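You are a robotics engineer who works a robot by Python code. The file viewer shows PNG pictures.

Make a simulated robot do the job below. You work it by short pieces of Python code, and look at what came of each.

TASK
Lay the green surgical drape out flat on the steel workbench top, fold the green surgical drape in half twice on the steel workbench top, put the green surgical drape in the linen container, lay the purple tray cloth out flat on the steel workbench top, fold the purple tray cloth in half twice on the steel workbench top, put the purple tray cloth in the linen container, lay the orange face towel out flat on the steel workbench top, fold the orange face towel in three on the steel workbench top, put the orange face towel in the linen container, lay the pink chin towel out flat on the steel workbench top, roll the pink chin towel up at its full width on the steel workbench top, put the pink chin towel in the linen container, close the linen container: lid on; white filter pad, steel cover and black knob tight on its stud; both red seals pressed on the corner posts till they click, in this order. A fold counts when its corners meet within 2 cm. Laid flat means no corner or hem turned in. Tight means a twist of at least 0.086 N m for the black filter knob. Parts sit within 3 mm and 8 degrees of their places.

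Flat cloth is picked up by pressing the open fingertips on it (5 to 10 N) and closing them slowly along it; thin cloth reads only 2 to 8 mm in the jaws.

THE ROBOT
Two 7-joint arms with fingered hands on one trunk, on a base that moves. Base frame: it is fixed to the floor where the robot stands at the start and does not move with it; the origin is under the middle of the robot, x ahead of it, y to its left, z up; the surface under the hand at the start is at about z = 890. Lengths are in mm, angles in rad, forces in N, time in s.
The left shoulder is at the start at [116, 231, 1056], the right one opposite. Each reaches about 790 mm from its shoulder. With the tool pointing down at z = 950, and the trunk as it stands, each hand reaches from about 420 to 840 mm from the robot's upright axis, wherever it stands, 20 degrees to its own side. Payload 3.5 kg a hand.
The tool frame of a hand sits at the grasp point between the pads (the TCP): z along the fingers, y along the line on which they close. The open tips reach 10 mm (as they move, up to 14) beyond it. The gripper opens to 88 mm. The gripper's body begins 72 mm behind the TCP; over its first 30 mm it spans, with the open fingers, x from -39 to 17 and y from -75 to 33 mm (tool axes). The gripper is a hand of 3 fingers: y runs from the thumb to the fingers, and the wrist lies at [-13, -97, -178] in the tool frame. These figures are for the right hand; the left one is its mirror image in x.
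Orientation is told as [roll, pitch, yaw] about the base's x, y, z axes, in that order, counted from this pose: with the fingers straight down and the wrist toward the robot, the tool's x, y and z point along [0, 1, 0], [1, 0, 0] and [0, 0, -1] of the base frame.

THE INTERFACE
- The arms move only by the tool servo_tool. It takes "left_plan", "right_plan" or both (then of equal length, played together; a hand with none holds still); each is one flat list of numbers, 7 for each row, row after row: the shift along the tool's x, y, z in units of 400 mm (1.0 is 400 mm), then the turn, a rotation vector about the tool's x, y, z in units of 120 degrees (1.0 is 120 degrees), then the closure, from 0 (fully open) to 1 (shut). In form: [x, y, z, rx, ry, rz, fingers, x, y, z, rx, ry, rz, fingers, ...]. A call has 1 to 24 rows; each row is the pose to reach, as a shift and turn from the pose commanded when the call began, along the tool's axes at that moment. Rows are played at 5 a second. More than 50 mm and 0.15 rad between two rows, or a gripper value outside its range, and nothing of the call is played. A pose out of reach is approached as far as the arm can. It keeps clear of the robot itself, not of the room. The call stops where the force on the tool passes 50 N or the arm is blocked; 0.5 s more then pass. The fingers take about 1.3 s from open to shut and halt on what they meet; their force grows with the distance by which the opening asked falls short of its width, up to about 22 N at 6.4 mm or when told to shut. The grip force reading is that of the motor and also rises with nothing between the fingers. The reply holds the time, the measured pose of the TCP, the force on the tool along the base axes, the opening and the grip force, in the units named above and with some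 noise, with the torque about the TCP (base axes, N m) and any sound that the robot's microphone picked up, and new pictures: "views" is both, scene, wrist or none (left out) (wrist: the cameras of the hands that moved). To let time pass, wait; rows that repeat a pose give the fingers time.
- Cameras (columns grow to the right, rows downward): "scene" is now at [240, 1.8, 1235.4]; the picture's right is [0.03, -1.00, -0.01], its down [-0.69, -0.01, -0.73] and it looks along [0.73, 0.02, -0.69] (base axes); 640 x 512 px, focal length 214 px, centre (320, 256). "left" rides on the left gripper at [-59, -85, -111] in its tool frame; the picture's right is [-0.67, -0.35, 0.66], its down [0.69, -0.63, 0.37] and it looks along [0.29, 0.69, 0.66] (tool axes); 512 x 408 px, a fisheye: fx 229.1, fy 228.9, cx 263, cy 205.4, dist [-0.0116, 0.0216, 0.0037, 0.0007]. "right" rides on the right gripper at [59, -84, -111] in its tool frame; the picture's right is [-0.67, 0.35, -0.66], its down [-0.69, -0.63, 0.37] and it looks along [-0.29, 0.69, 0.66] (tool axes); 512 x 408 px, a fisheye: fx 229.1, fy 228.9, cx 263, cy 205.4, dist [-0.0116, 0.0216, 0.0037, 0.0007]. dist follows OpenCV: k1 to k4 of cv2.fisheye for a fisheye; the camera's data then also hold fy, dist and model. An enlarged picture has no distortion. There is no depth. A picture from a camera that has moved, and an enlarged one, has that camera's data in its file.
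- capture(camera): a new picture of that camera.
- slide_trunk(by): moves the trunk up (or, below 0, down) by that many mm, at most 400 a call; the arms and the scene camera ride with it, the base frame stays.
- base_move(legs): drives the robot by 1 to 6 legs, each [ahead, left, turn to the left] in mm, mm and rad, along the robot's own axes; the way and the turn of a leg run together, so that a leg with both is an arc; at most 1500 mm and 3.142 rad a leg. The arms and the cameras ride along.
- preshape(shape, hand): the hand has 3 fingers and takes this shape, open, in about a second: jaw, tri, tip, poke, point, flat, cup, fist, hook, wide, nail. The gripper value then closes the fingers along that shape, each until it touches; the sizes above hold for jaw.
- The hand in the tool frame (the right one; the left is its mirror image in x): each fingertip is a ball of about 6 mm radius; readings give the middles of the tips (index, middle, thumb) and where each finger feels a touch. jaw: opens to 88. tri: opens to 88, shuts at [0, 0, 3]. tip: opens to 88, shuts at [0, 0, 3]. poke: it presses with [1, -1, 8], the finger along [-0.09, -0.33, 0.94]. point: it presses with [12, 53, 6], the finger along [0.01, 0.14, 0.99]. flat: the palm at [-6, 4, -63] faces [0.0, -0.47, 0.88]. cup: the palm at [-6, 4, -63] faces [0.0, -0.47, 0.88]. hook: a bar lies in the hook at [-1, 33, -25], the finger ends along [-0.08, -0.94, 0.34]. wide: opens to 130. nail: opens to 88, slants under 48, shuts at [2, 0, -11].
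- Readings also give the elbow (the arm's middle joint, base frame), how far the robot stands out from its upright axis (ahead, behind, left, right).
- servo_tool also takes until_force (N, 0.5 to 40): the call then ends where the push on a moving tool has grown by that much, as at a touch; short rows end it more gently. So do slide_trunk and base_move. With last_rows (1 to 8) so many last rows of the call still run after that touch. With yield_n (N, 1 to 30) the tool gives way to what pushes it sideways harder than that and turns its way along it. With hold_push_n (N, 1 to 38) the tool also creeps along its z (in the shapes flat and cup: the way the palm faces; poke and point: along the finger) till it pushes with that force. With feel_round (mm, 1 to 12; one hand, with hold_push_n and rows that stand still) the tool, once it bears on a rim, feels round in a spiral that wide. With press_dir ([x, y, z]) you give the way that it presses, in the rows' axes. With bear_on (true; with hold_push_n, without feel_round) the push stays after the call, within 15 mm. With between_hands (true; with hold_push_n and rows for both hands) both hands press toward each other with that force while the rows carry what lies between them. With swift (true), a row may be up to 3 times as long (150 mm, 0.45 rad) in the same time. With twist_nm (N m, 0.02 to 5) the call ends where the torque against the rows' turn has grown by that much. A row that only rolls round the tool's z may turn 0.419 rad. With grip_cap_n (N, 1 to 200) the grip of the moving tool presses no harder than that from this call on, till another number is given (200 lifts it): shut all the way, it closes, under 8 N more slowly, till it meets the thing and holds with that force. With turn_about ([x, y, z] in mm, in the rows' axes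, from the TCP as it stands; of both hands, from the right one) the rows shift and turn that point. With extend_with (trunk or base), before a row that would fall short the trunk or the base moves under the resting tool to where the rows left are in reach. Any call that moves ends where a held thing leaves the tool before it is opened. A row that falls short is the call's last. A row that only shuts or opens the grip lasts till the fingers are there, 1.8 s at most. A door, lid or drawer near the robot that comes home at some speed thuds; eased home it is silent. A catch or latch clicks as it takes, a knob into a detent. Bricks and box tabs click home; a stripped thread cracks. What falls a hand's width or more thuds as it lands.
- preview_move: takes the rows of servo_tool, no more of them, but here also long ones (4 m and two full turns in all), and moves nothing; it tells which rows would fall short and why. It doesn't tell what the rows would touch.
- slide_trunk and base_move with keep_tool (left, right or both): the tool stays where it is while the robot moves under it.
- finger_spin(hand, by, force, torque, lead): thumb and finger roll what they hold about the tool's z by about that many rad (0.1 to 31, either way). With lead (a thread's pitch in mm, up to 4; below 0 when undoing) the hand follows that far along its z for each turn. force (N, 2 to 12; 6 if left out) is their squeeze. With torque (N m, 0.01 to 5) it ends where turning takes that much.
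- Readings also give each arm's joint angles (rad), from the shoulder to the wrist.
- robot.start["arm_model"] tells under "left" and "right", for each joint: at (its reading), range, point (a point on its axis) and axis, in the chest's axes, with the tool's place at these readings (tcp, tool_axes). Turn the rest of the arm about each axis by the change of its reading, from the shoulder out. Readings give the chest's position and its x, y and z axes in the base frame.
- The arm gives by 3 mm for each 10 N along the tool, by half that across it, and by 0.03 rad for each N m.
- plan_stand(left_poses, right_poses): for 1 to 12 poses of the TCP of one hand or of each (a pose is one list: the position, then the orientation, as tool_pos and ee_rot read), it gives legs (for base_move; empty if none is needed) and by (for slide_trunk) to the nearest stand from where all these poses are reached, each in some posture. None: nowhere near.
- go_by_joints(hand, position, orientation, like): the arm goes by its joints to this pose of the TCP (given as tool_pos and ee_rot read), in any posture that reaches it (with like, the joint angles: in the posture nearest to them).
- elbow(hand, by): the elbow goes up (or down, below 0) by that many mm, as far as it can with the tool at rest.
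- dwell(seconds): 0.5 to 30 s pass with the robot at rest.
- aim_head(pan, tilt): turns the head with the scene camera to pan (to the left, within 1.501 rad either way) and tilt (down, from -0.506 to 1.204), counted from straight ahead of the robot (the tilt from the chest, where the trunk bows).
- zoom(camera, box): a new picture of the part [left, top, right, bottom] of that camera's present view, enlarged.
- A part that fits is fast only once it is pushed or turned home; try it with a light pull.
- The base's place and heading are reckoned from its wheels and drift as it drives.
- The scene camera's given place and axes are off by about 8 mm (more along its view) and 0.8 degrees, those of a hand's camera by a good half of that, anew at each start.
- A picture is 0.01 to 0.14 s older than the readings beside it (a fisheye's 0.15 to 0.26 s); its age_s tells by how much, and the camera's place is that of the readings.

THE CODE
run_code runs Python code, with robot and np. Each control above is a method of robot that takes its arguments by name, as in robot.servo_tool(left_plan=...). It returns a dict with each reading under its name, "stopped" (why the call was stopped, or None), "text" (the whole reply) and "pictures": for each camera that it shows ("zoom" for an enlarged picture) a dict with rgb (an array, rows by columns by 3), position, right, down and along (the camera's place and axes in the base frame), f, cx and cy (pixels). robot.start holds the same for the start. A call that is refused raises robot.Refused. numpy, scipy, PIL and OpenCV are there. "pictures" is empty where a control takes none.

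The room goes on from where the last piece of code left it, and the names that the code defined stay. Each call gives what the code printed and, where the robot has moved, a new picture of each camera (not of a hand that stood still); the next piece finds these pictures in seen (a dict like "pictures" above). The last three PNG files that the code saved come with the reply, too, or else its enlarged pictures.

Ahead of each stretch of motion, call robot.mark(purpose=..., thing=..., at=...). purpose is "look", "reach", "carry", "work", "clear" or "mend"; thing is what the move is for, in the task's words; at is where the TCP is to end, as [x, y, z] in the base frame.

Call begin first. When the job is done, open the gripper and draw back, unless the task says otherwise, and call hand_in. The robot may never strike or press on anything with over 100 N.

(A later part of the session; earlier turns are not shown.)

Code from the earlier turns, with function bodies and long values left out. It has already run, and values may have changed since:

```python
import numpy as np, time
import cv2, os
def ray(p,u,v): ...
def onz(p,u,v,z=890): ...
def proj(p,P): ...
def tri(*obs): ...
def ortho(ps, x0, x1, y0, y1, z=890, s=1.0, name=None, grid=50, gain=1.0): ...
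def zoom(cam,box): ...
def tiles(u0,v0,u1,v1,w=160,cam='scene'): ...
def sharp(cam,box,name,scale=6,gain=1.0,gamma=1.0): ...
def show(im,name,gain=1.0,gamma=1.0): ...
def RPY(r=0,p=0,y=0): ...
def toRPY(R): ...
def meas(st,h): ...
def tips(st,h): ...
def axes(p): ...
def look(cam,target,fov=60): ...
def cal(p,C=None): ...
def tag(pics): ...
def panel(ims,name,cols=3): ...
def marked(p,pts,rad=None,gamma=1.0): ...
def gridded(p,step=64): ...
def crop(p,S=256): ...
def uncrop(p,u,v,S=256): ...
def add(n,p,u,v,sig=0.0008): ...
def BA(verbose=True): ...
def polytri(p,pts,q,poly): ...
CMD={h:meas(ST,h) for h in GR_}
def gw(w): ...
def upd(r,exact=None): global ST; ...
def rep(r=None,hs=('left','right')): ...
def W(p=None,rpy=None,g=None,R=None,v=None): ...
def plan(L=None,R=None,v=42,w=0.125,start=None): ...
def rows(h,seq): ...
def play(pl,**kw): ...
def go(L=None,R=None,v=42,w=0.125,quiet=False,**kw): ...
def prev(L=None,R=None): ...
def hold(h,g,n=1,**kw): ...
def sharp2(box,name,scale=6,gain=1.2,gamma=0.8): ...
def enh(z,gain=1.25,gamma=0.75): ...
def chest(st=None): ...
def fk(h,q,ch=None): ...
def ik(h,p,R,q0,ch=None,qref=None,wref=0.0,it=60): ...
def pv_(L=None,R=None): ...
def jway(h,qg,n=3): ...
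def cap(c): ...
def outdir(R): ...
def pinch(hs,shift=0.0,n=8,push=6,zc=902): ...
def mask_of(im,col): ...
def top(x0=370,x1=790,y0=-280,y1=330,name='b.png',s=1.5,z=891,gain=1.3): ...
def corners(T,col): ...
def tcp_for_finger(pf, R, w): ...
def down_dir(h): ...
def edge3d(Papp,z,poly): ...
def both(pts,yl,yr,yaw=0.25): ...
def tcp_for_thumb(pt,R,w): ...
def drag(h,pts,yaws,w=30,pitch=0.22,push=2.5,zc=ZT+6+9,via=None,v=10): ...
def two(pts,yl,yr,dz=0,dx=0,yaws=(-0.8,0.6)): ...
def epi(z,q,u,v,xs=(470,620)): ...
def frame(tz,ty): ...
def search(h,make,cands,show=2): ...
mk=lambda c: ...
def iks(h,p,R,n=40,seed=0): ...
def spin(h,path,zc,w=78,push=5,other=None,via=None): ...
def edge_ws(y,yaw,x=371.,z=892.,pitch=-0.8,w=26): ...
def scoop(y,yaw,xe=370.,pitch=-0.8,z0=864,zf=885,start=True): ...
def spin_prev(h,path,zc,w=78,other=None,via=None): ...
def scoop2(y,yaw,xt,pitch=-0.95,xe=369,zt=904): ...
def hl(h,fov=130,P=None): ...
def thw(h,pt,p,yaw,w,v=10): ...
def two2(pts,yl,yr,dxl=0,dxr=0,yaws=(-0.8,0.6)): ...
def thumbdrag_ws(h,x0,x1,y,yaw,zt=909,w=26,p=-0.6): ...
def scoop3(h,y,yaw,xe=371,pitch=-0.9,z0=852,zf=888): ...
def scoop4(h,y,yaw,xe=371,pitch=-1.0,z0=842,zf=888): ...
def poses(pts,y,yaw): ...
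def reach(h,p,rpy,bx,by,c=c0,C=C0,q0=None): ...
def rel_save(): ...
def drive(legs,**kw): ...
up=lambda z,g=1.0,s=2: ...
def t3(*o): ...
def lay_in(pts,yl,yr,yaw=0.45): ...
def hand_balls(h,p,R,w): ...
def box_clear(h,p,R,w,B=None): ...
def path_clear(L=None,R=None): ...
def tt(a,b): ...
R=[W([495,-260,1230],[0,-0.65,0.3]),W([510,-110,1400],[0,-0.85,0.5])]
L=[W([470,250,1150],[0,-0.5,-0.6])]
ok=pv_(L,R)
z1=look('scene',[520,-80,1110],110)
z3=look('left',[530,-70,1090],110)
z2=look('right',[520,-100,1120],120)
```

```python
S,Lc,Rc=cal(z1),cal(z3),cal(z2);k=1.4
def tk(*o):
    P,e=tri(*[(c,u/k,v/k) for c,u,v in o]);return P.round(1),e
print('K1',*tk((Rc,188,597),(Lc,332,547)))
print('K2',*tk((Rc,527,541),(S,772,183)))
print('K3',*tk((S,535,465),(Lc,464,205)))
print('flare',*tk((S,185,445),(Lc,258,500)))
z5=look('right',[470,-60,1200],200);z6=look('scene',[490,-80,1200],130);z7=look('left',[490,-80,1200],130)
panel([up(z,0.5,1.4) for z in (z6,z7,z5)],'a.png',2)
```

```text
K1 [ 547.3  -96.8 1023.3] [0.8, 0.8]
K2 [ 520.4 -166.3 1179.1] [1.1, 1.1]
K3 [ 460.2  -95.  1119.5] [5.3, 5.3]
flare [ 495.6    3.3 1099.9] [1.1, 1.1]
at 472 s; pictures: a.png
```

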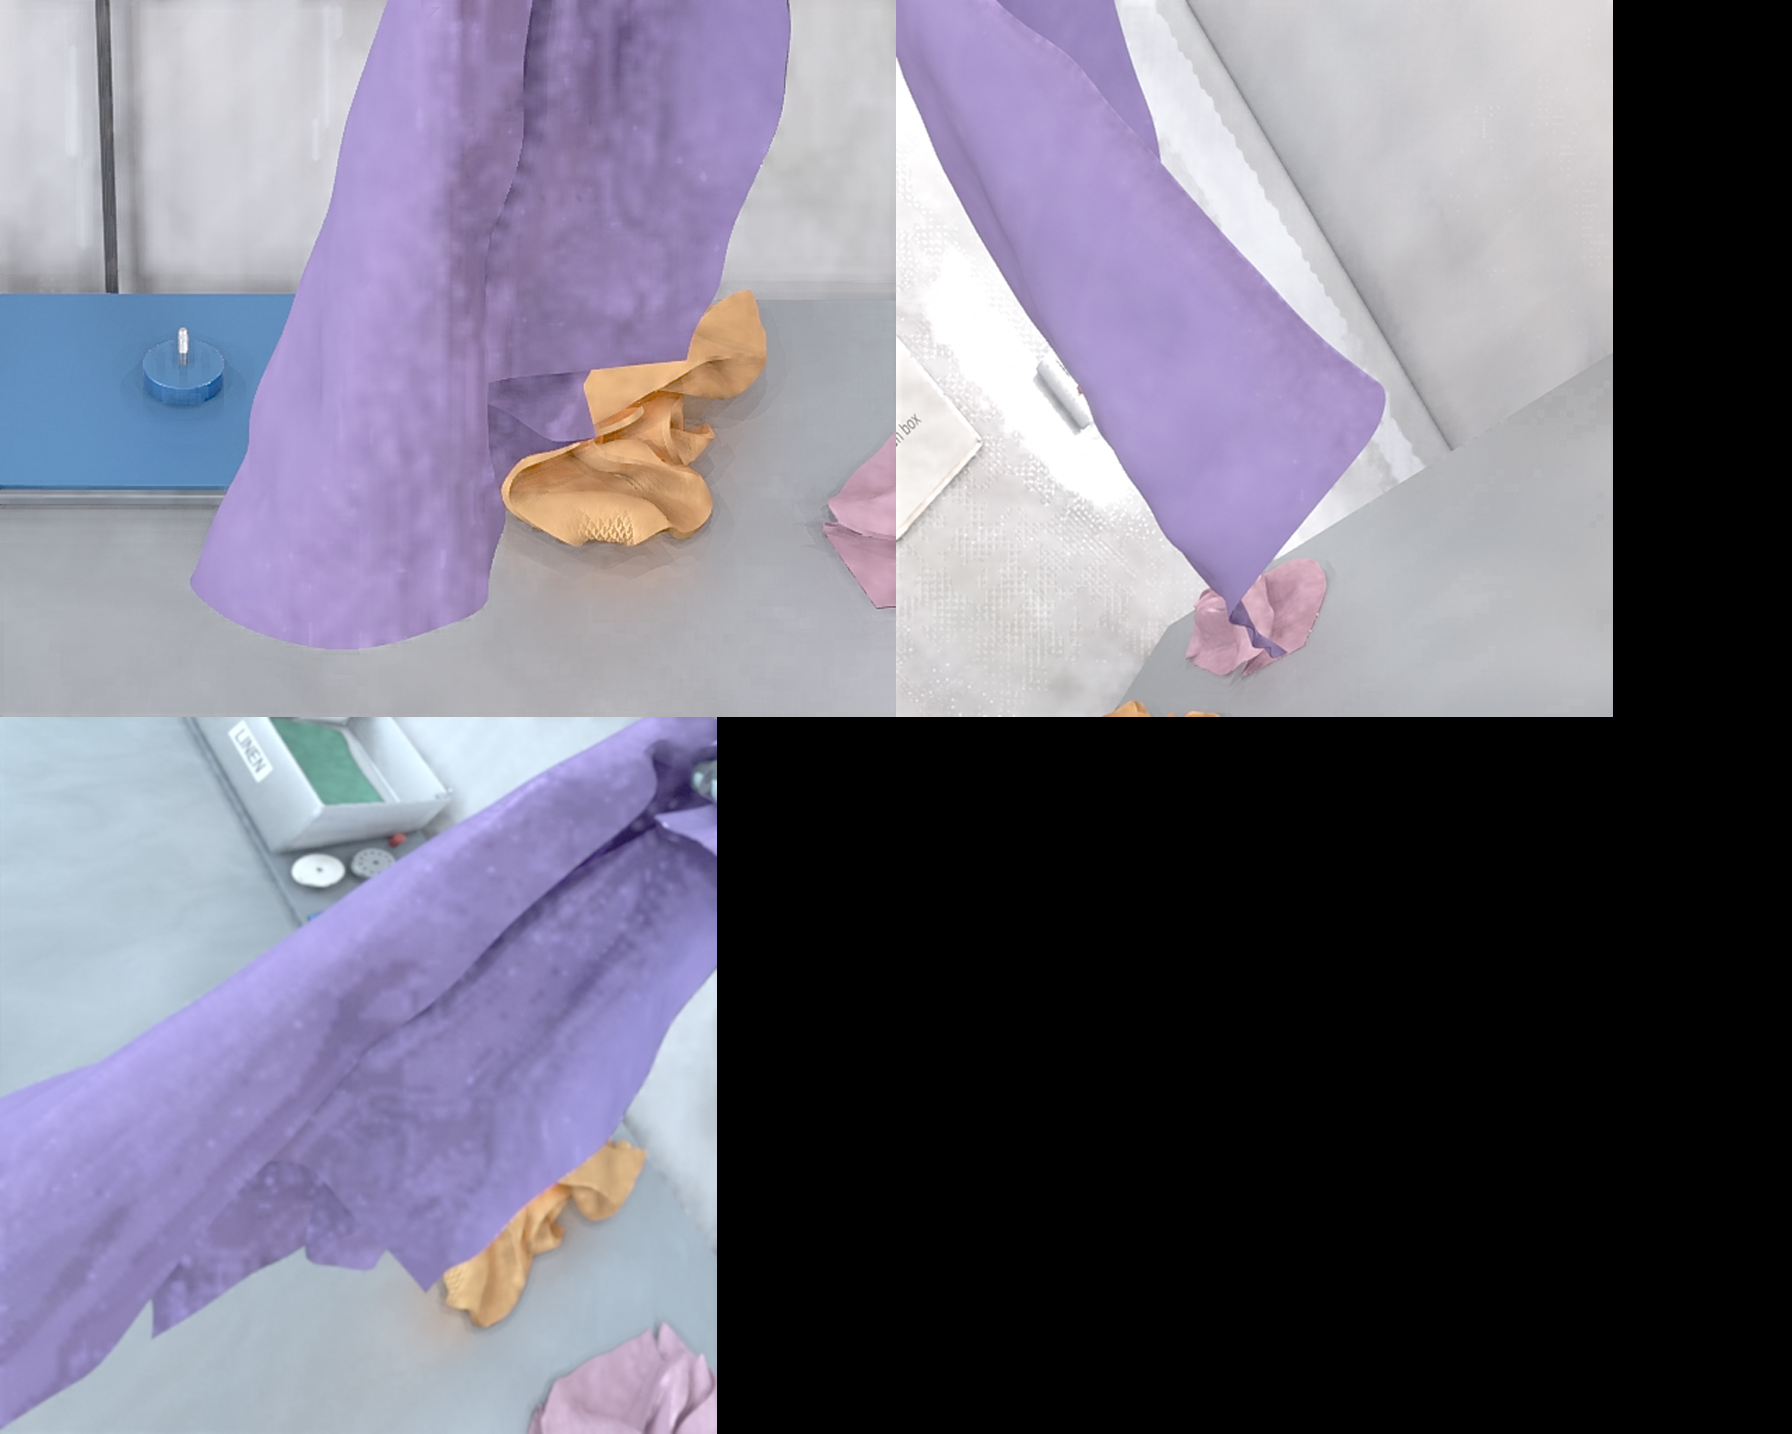

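```python
for P,rpy in [([540,-170,1370],[0.7,-0.3,-1.25]),([540,-200,1370],[0.5,-0.3,-1.25]),([540,-170,1370],[1.0,-0.3,-1.3]),([520,-230,1370],[0.7,-0.3,-1.4])]:
    s=iks('right',np.array(P,float),RPY(*rpy),n=12)
    print(P,rpy,pv_(R=[W(P,rpy)]),[(round(m,2),q.round(2).tolist()) for m,q in s[:1]])
for P,rpy in [([490,-160,1160],[-1.25,0,0.8]),([490,-160,1160],[-1.25,0,1.1]),([490,-160,1160],[-1.25,0,0.5])]:
    s=iks('left',np.array(P,float),RPY(*rpy),n=12)
    print(P,rpy,pv_(L=[W(P,rpy)]),[(round(m,2),q.round(2).tolist()) for m,q in s[:1]])
```

```text
[540, -170, 1370] [0.7, -0.3, -1.25] (True, 14, 'every row is in reach') [(np.float64(0.28), [1.35, -0.12, 0.12, 1.75, 0.05, -2.52, 1.93])]
[540, -200, 1370] [0.5, -0.3, -1.25] (True, 14, 'every row is in reach') [(np.float64(0.18), [1.47, -0.22, 0.36, 1.64, -0.31, -2.36, 1.59])]
[540, -170, 1370] [1.0, -0.3, -1.3] (True, 14, 'every row is in reach') [(np.float64(0.43), [1.19, 0.04, -0.07, 1.94, 0.2, -2.43, 2.18])]
[520, -230, 1370] [0.7, -0.3, -1.4] (True, 15, 'every row is in reach') [(np.float64(0.32), [1.33, -0.09, 0.19, 1.83, -0.09, -2.51, 1.84])]
[490, -160, 1160] [-1.25, 0, 0.8] (True, 14, 'every row is in reach') [(np.float64(0.59), [1.69, 0.19, -1.52, 1.67, 0.96, -2.0, -2.39])]
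[490, -160, 1160] [-1.25, 0, 1.1] (False, 16, "left hand would fall short: row 15, 16 (row 15: the arm would meet the robot's body; short by 23.0 mm and 0.105 rad; another posture of the arm reaches the last pose; with extend_with the robot looks for a place from which the row") [(np.float64(0.4), [1.9, -0.0, -1.65, 1.43, 1.43, -2.23, -2.04])]
[490, -160, 1160] [-1.25, 0, 0.5] (True, 13, 'every row is in reach') [(np.float64(0.63), [1.96, 0.33, -1.84, 1.8, 0.73, -1.43, -2.37])]
at 472 s; pictures: scene
```

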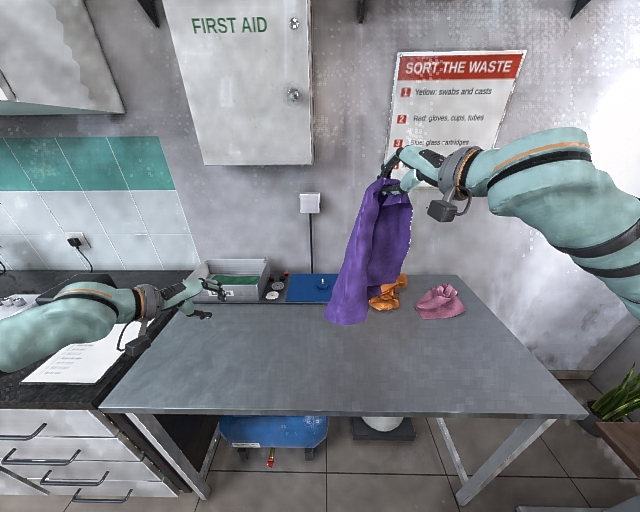

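```python
K1=np.array([547.3,-96.8,1023.3]);sh=np.array([0,10,125.])
Pr=CMD['right'][0]+sh;K=K1+sh
for roll,yaw in [(-1.8,0.0),(-1.8,0.15),(-1.65,0.1)]:
    Rl=RPY(roll,0,yaw);Pg=K+[0,0,20]
    L=[W([500,150,1120],[-0.9,-0.25,-0.25]),W(Pg-Rl[:,2]*85,R=Rl,g=gw(30))];R=[W(Pr-[0,5,60]),W(Pr)]
    ok=pv_(L+[W(Pg)],R);s=iks('left',Pg,Rl,n=12);print(roll,yaw,ok,[(round(m,2),q.round(2).tolist()) for m,q in s[:1]])
    if ok[0]: break
if ok[0]:
    robot.mark(purpose='reach',thing='purple tray cloth',at=Pg.round().tolist())
    go(L,R,v=30);upd(robot.dwell(seconds=1.5))
    z1=look('scene',K+[0,0,30],90);z3=look('left',K+[0,0,20],130);z2=look('right',K,100)
    panel([cv2.resize(marked(z,[K],gamma=0.5),None,fx=1.4,fy=1.4) for z in (z1,z3,z2)],'a.png',2)
```

```text
-1.8 0.0 (True, 18, 'every row is in reach') [(np.float64(0.98), [1.25, 0.61, -1.38, 1.53, -1.08, -0.56, -1.86])]
left joints allow a turn about the tool's z of: [1.571, -2.094] | right joints allow a turn about the tool's z of: [1.396, -2.094] | stops so far: 1
left [548.2, -5.4, 1148.4] [-1.792, 0.003, -0.001] F [0.4, -0.4, 1.1] w 29.1 gf 0.1 elb [227.0, 344.0, 1047.0] q [0.66, 0.48, -0.58, 1.61, 1.94, -0.21, 0.66] 
right [508.5, -96.5, 1524.2] [0.0, -0.845, 0.505] F [-0.1, 0.4, -0.3] w 6.3 gf 13.1 elb [282.0, -399.0, 1364.0] q [1.68, 1.01, -0.52, 1.75, 1.46, -1.37, 1.06]
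at 478 s; pictures: scene, right, left, a.png
```

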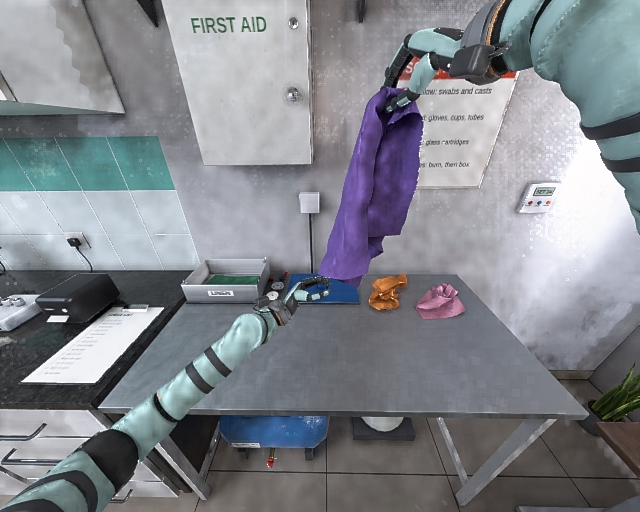

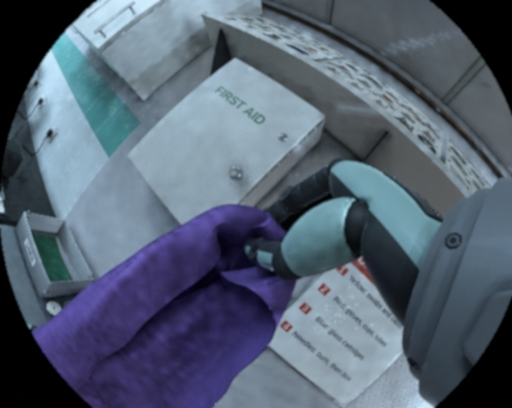

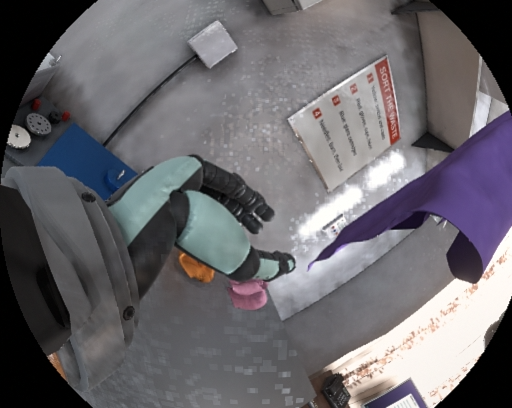

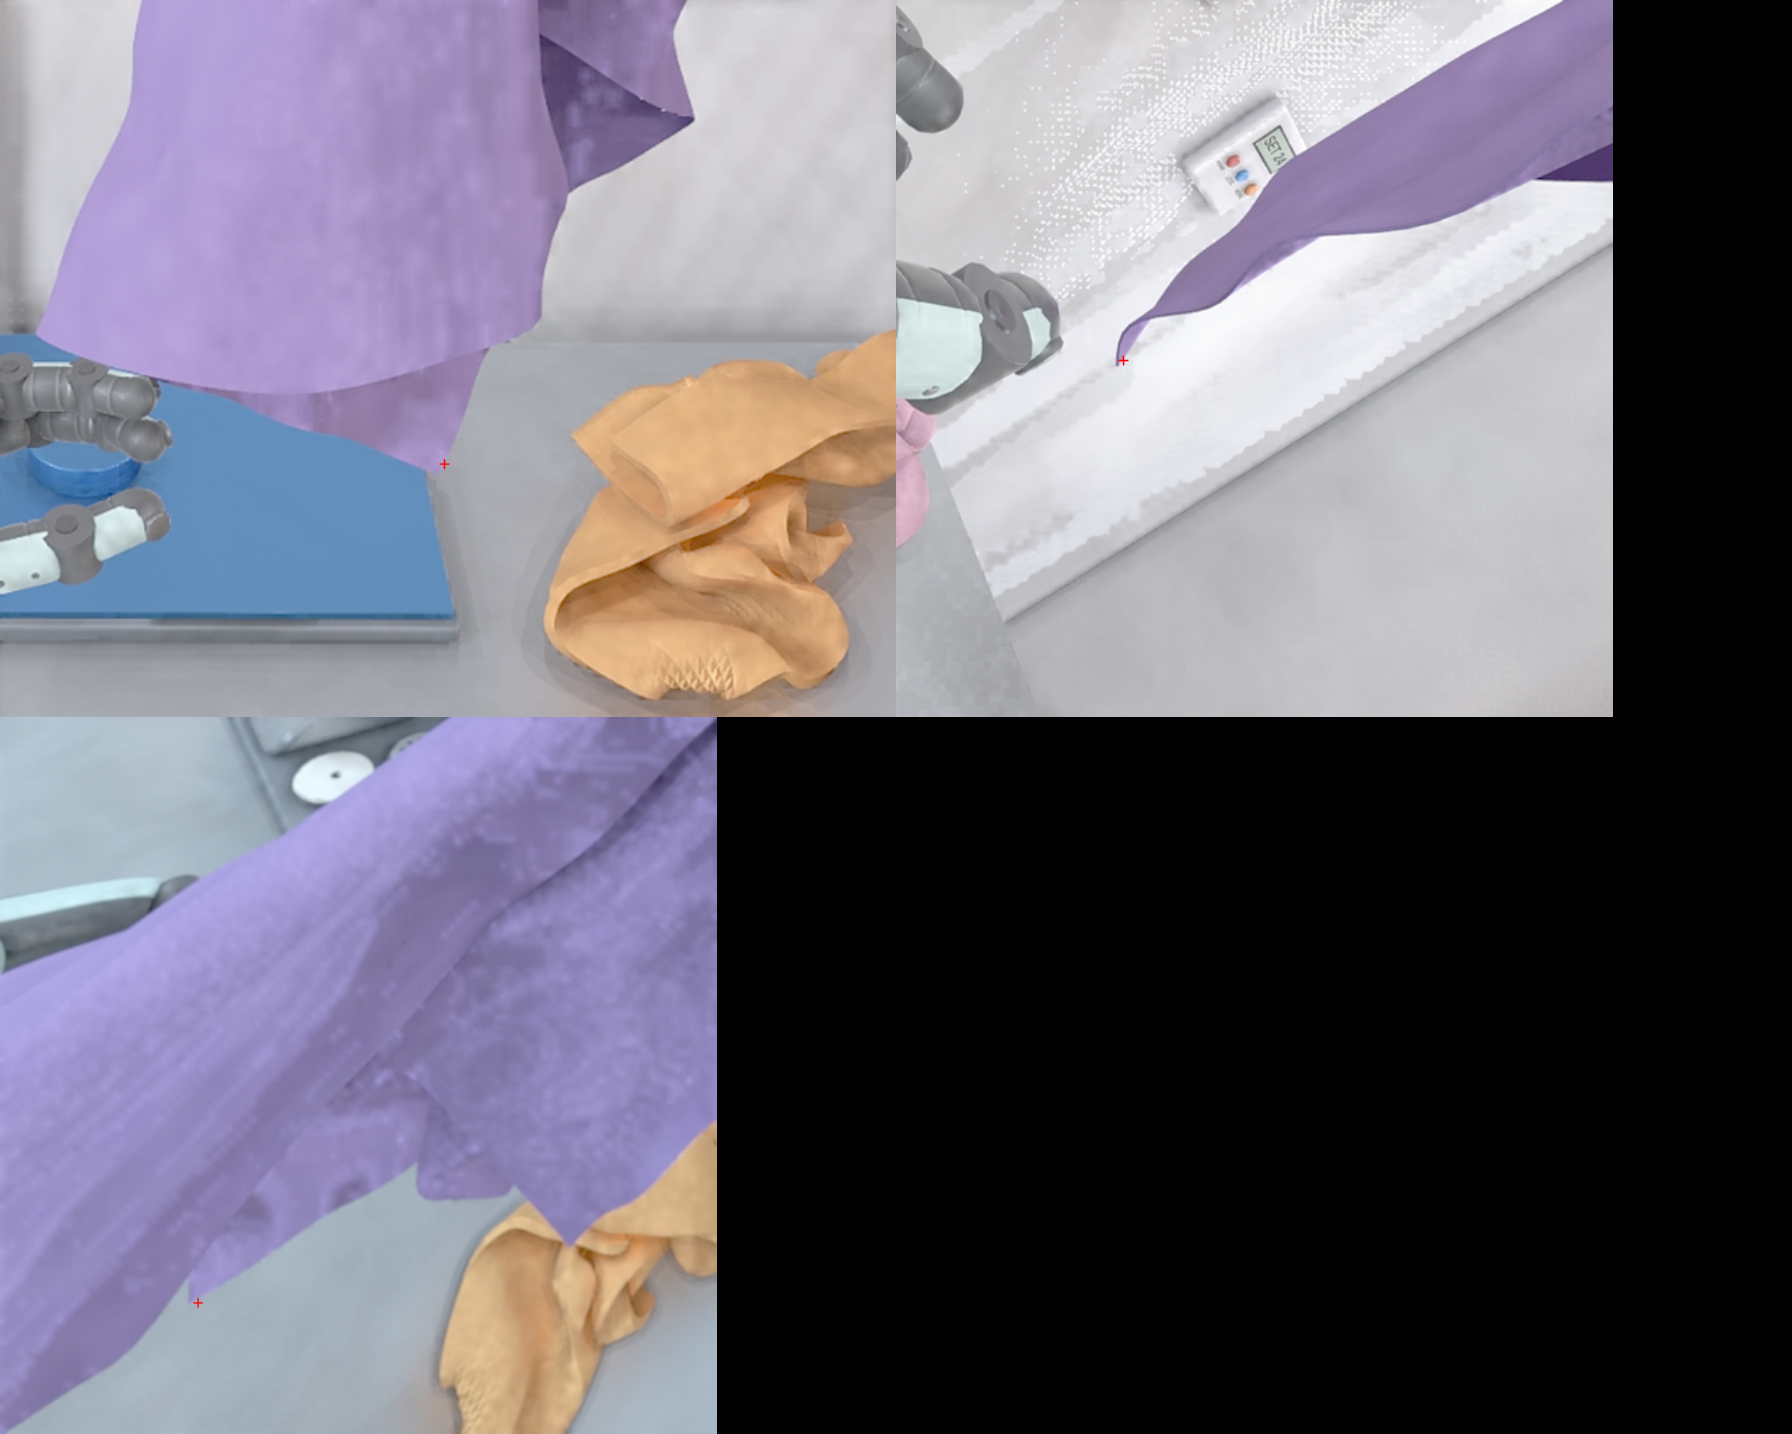

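```python
S,Lc=cal(z1),cal(z3);k=1.4
print('tip',*tk((S,432,472),(Lc,221,365)))
poly=[(u/k,v/k) for u,v in [(221,365),(224,335),(245,318),(290,312),(330,295),(370,255),(410,237),(500,230),(560,218),(640,182)]]
_=polytri(z1,[(u/k,v/k) for u,v in [(405,460),(380,450),(330,435),(290,425),(240,402),(180,385)]],z3,poly)
poly2=[(u/k,v/k) for u,v in [(221,365),(232,345),(250,320),(268,292),(295,260),(345,225),(380,175),(470,120)]]
_=polytri(z1,[(u/k,v/k) for u,v in [(445,455),(465,410),(487,350)]],z3,poly2)
```

```text
tip [ 545.7  -83.3 1147.2] [0.1, 0.1]
(289.2857142857143, 328.5714285714286) [ 545.8  -76.2 1150.7] [0.0, 0.0]
(271.42857142857144, 321.42857142857144) [ 544.7  -69.5 1154.7] [0.0, 0.0]
(235.71428571428572, 310.7142857142857) [ 535.1  -55.3 1166.6] [0.0, 0.0]
(207.14285714285717, 303.5714285714286) [ 528.7  -44.7 1174.4] [0.0, 0.0]
(171.42857142857144, 287.14285714285717) [ 524.7  -32.  1184.2] [0.0, 0.0]
(128.57142857142858, 275.0) [ 511.7  -17.1 1198.4] [0.0, 0.0]
(317.8571428571429, 325.0) [ 549.1  -86.9 1149.8] [0.0, 0.0]
(332.14285714285717, 292.8571428571429) [ 555.9  -92.3 1159.1] [0.0, 0.0]
(347.8571428571429, 250.00000000000003) [ 563.3  -97.9 1172.6] [0.0, 0.0]
at 478 s; pictures: none, as the robot has not moved
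```

```python
Rl=frame([0.55,-0.72,0.35],[0.82,0.5,-0.24]);Pg=np.array([549.5,-77,1170.])-Rl[:,2]*1
robot.mark(purpose='reach',thing='purple tray cloth',at=Pg.round().tolist())
L=[W(Pg-Rl[:,2]*58+[0,0,-4],R=Rl,g=gw(28)),W(Pg,v=12)]
ok=pv_(L);print(ok,toRPY(Rl).round(2))
if ok[0]:
    go(L,w=0.09)
    z1=look('scene',Pg,50);z3=hl('left',110)
    panel([up(z,0.5,1.4) for z in (z1,z3)],'a.png',2)
```

```text
(True, 12, 'every row is in reach') [-1.9  0.2  0.6]
left joints allow a turn about the tool's z of: [6.283, -0.698] | stops so far: 1
left [550.8, -77.3, 1171.0] [-1.954, 0.249, 0.551] F [0.8, 0.2, -0.2] w 28.4 gf 0.2 elb [277.0, 271.0, 1076.0] q [0.91, 0.31, -1.01, 1.72, 2.12, 1.2, -0.07]
at 481 s; pictures: scene, left, a.png
```

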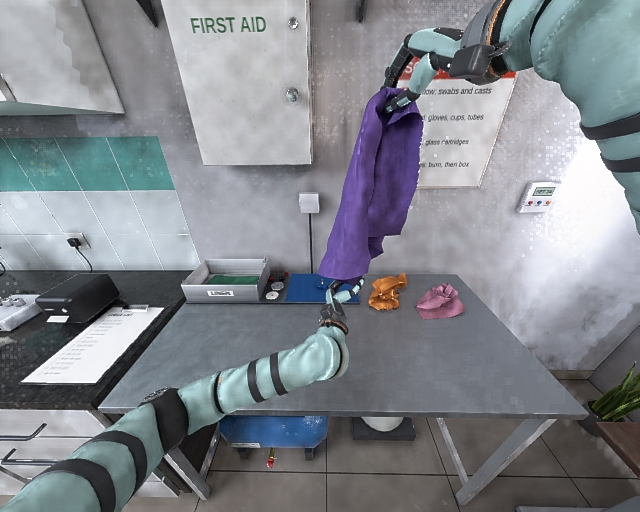

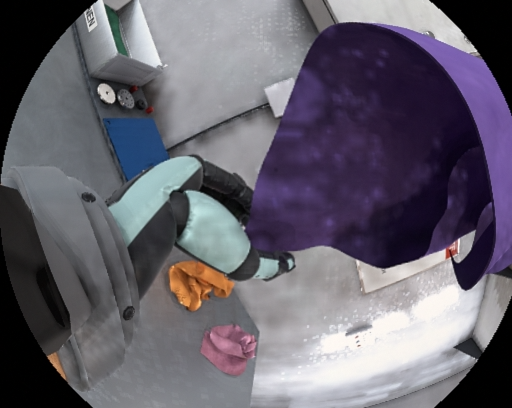

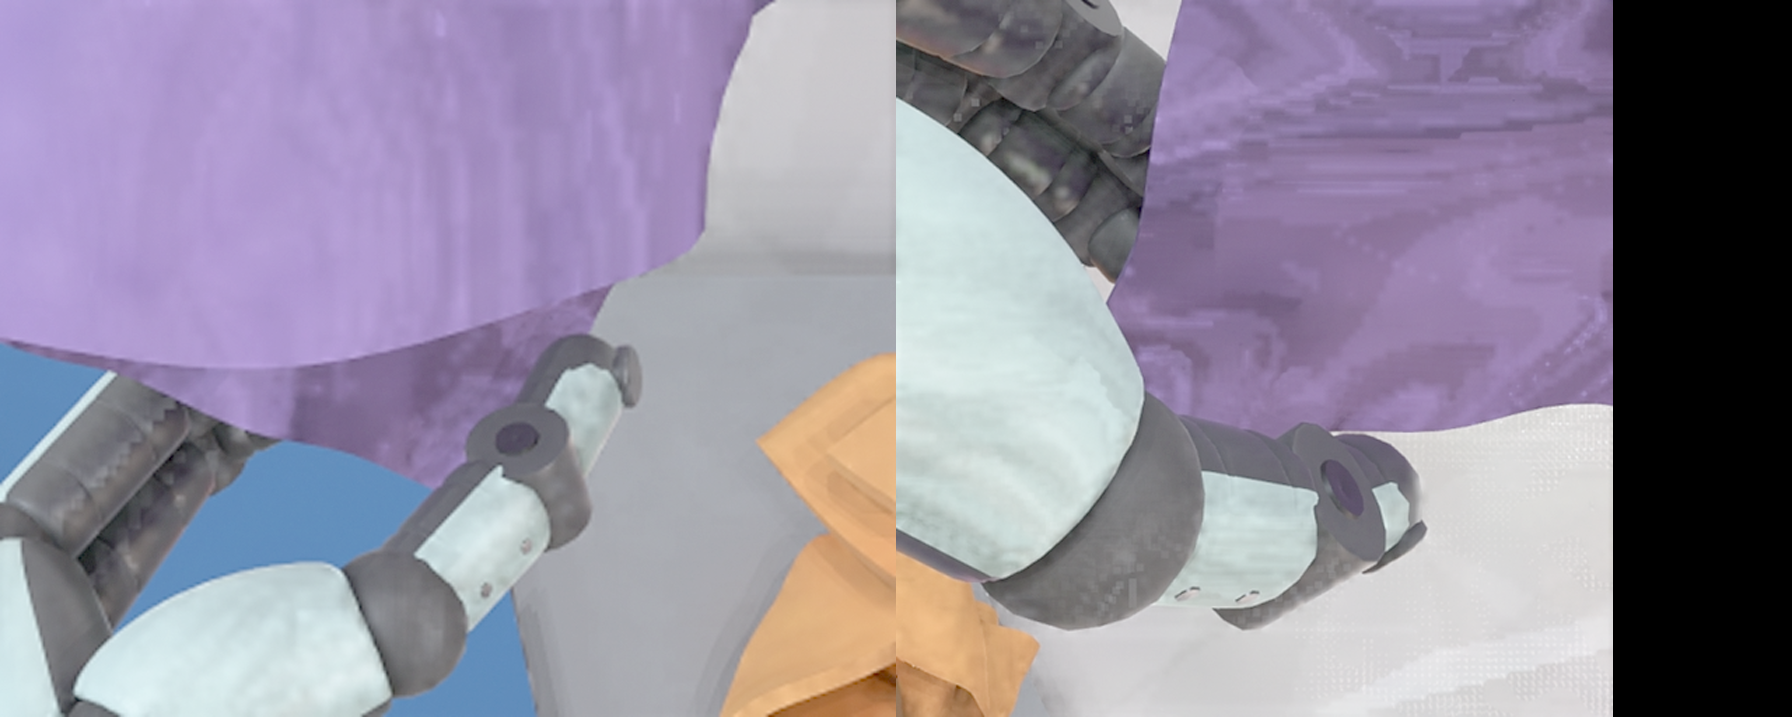

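```python
hold('left',1,3);hold('left',1,2)
robot.mark(purpose='carry',thing='purple tray cloth',at=[520,50,1400])
L=[W([545,-30,1185],[-1.7,0,-0.1]),W([535,20,1270],[-1.0,-0.25,-0.45]),W([525,45,1360],[-0.3,-0.5,-0.5]),W([520,50,1410],[0.1,-0.6,-0.45])]
R=[W([512,-200,1460],[0.1,-0.7,0.4]),W([520,-270,1330],[0.45,-0.5,0.3]),W([520,-235,1200],[0.85,-0.3,0.15]),W([520,-150,1135],[1.2,-0.1,0.0])]
pl=plan(L,R);print([round(np.linalg.norm(a[0]-b[0])) for a,b in zip(pl['left'],pl['right'])])
ok=pv_(L,R);print(ok)
if ok[0]:
    go(L,R)
    z1=sharp2([230,90,500,420],'a.png',scale=3)
```

```text
left joints allow a turn about the tool's z of: [6.283, -0.698] | stops so far: 1
left [550.8, -77.3, 1170.9] [-1.955, 0.247, 0.552] F [0.8, 0.3, -0.4] w 0.0 gf 12.2 elb [277.0, 271.0, 1076.0] q [0.91, 0.31, -1.01, 1.72, 2.12, 1.2, -0.07] 
left joints allow a turn about the tool's z of: [6.283, -0.698] | stops so far: 1
left [550.8, -77.3, 1170.9] [-1.955, 0.247, 0.552] F [-0.2, -1.5, 0.0] w 0.0 gf 13.0 elb [277.0, 271.0, 1076.0] q [0.91, 0.31, -1.01, 1.72, 2.12, 1.2, -0.07] 
[356, 351, 346, 340, 334, 329, 324, 317, 309, 303, 299, 298, 297, 295, 296, 300, 306, 314, 324, 330, 334, 338, 340]
(True, 23, 'every row is in reach')
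left joints allow a turn about the tool's z of: [2.094, -1.92] | right joints allow a turn about the tool's z of: [2.094, -1.745] | stops so far: 1
left [521.9, 48.8, 1411.5] [0.093, -0.602, -0.447] F [-0.1, 0.7, 0.7] w 0.0 gf 12.7 elb [243.0, 384.0, 1445.0] q [2.1, 1.1, -1.34, 1.85, 1.45, -1.16, 1.39] 
right [522.5, -150.6, 1136.0] [1.203, -0.1, -0.003] F [0.2, 0.0, 0.6] w 6.6 gf 12.7 elb [175.0, -463.0, 1112.0] q [0.55, 0.96, -0.38, 1.86, 1.71, -0.65, 1.01]
at 491 s; pictures: scene, right, left, a.png
```

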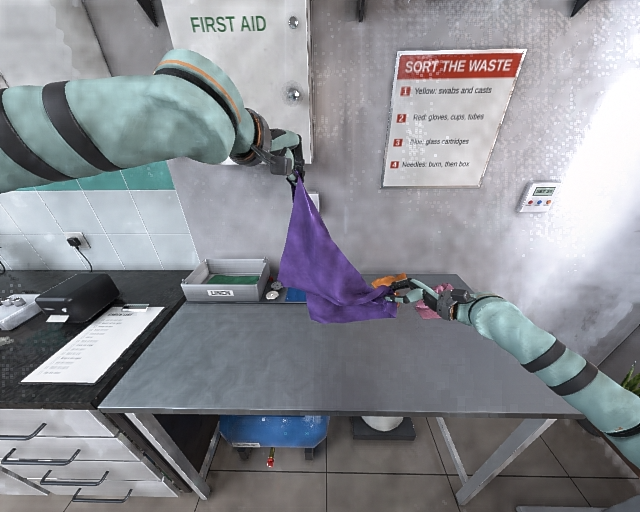

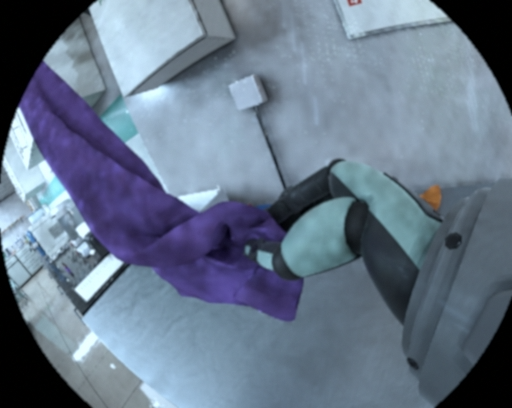

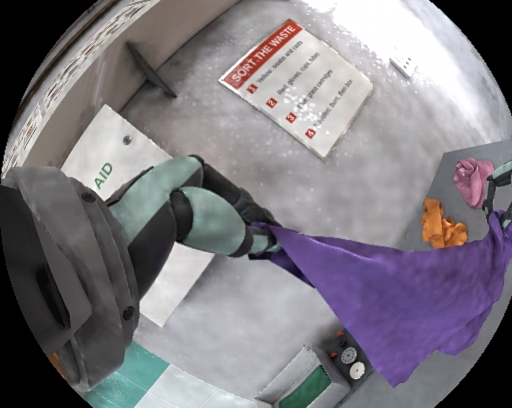

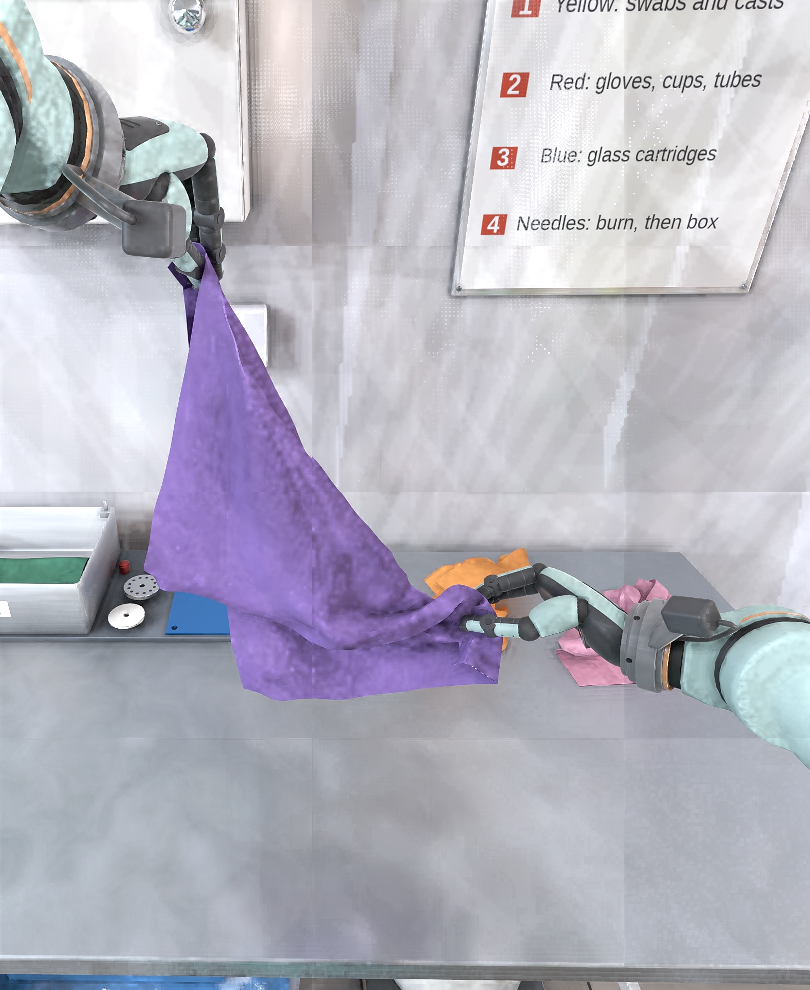

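```python
robot.mark(purpose='clear',thing='purple tray cloth',at=[500,-170,1130])
go(R=[W([520,-125,1125],g=gw(8),v=20),W([520,-128,1125],g=gw(36)),W([505,-185,1140],[1.2,-0.05,0.0],g=gw(28))],quiet=True)
upd(robot.dwell(seconds=2.5))
z1=sharp2([230,130,430,380],'a.png',scale=4)
z3=look('left',[520,50,1230],200);z2=look('right',[520,40,1190],200)
panel([up(z,0.55,1.4) for z in (z3,z2)],'b.png',2)
```

```text
at 500 s; pictures: scene, right, a.png, b.png
```

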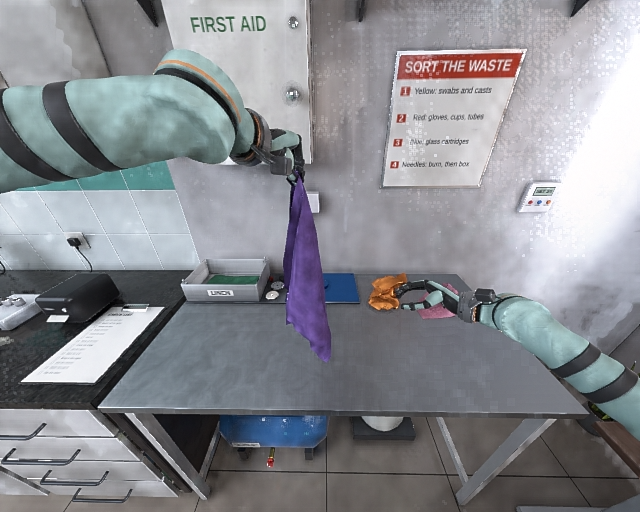

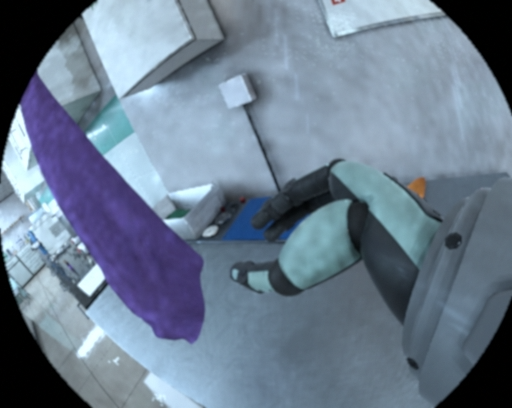

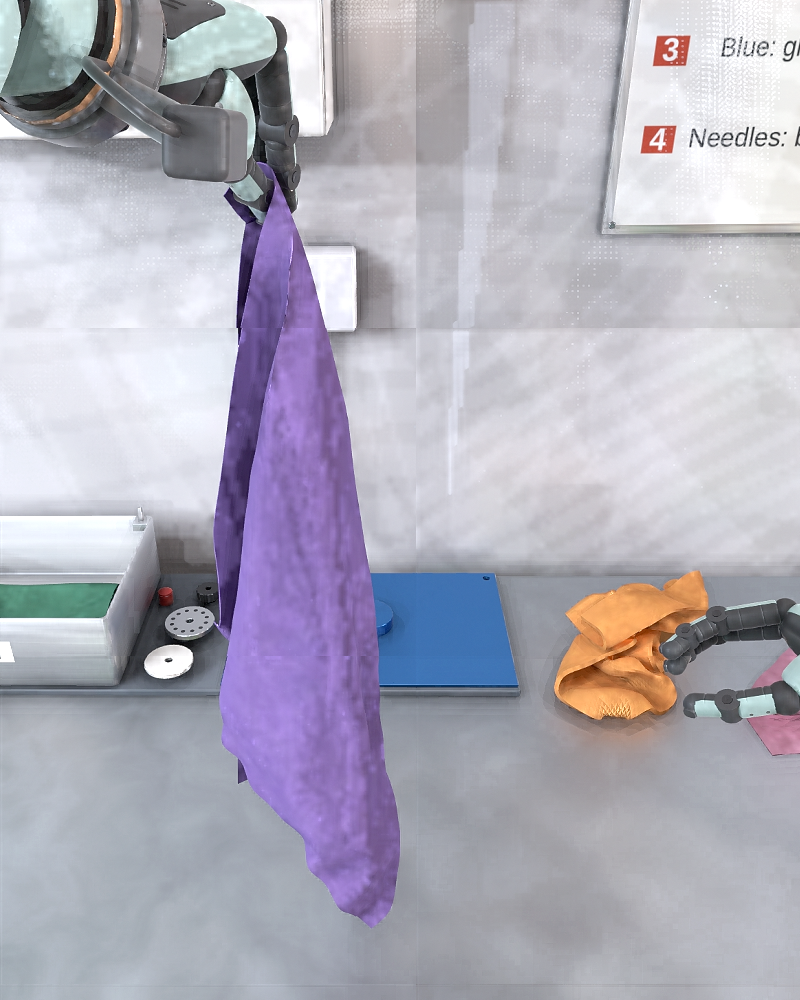

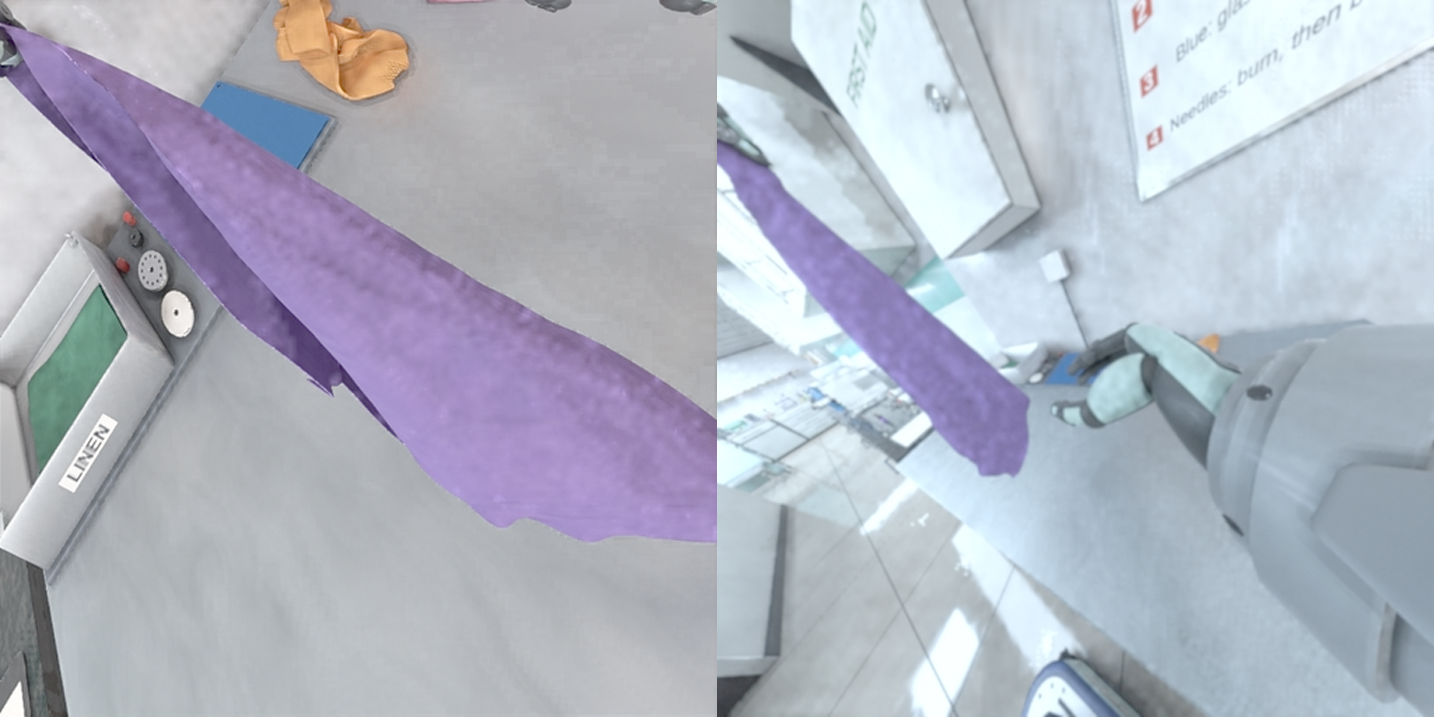

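```python
z1=look('scene',[520,60,1130],100);z3=look('left',[520,60,1130],120)
panel([up(z,0.45,1.4) for z in (z1,z3)],'a.png',2)
for P,rpy in [([520,100,1410],[0.1,-0.4,1.1]),([520,100,1410],[0.5,-0.3,0.7]),([520,130,1410],[0.8,-0.2,0.3]),([520,130,1410],[0.8,-0.2,0.7]),([520,150,1410],[1.1,-0.1,0.0]),([540,100,1410],[-0.4,-0.4,1.4])]:
    s=iks('left',np.array(P,float),RPY(*rpy),n=12)
    print(P,rpy,pv_(L=[W(P,rpy)]),[(round(m,2),q.round(2).tolist()) for m,q in s[:1]])
```

```text
[520, 100, 1410] [0.1, -0.4, 1.1] (True, 14, 'every row is in reach') [(np.float64(0.15), [2.5, 0.31, -2.15, 0.84, 2.72, -2.48, 2.56])]
[520, 100, 1410] [0.5, -0.3, 0.7] (True, 13, 'every row is in reach') [(np.float64(0.26), [2.43, 0.3, -2.01, 0.76, 2.6, -2.54, 2.11])]
[520, 130, 1410] [0.8, -0.2, 0.3] (True, 12, 'every row is in reach') [(np.float64(0.52), [2.45, 0.49, -1.94, 1.1, 2.32, -2.33, 1.68])]
[520, 130, 1410] [0.8, -0.2, 0.7] (True, 14, 'every row is in reach') [(np.float64(0.18), [2.1, -0.14, 0.93, 0.33, -0.68, -2.68, 1.36])]
[520, 150, 1410] [1.1, -0.1, 0.0] (True, 12, 'every row is in reach') [(np.float64(0.56), [2.4, 0.62, -1.84, 1.37, 2.07, -2.3, 1.4])]
[540, 100, 1410] [-0.4, -0.4, 1.4] (True, 15, 'every row is in reach') [(np.float64(0.14), [1.77, -0.27, 0.32, 1.06, -0.23, -2.68, 2.15])]
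at 501 s; pictures: scene, a.png
```

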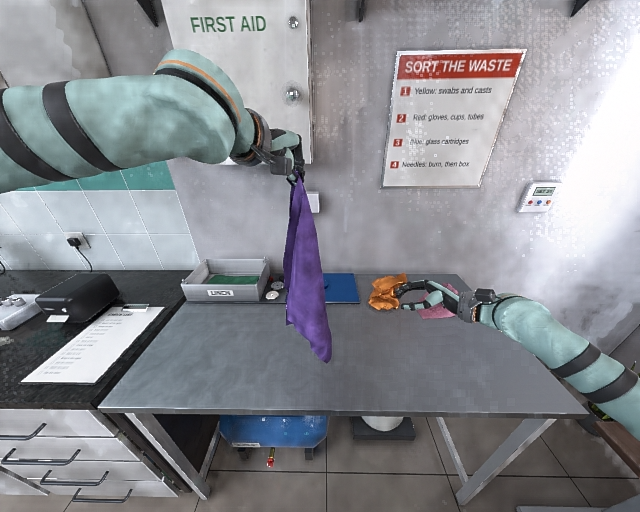

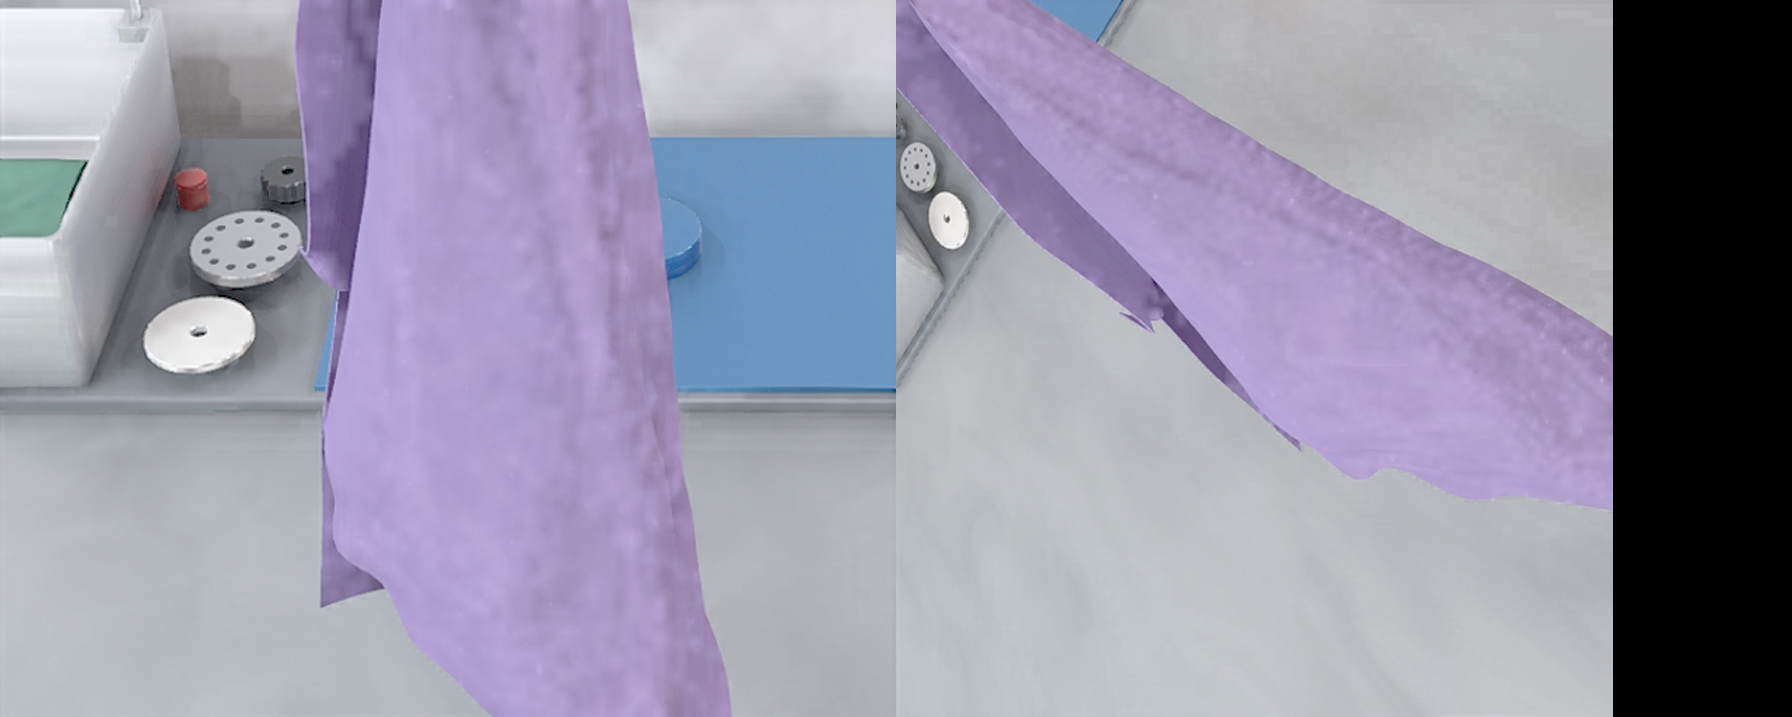

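```python
S,Lc=cal(z1),cal(z3);k=1.4;H=CMD['left'][0]
for n,a,b in [('far',(302,248),(226,314)),('far2',(345,290),(262,318)),('mid',(321,606),(406,450)),('near',(336,545),(466,479)),('near2',(415,640),(580,498))]:
    P,e=tk((S,*a),(Lc,*b));print(n,P,e,round(np.linalg.norm(P-H)))
b=cal(cap('scene'));r_=cal(cap('right'));P,e=tri((b,328,363),(r_,192,342));print(P,e,np.linalg.norm(P-H))
z2=look('right',[520,40,1130],150);z4=look('scene',[520,50,1350],70);z5=hl('left',120)
panel([up(z,0.5,1.3) for z in (z2,z4,z5)],'a.png',2)
```

```text
far [ 503.9   93.6 1182.6] [0.3, 0.3] 235
far2 [ 501.4   84.6 1170.8] [1.2, 1.2] 245
mid [ 506.2  100.3 1050.2] [1.0, 1.0] 366
near [ 473.9   85.5 1108.3] [1.5, 1.5] 310
near2 [ 464.    65.5 1083.9] [1.2, 1.2] 334
[464.2  -7.6 963.8] [4.2, 4.2] 456.17124067543796
at 501 s; pictures: a.png
```

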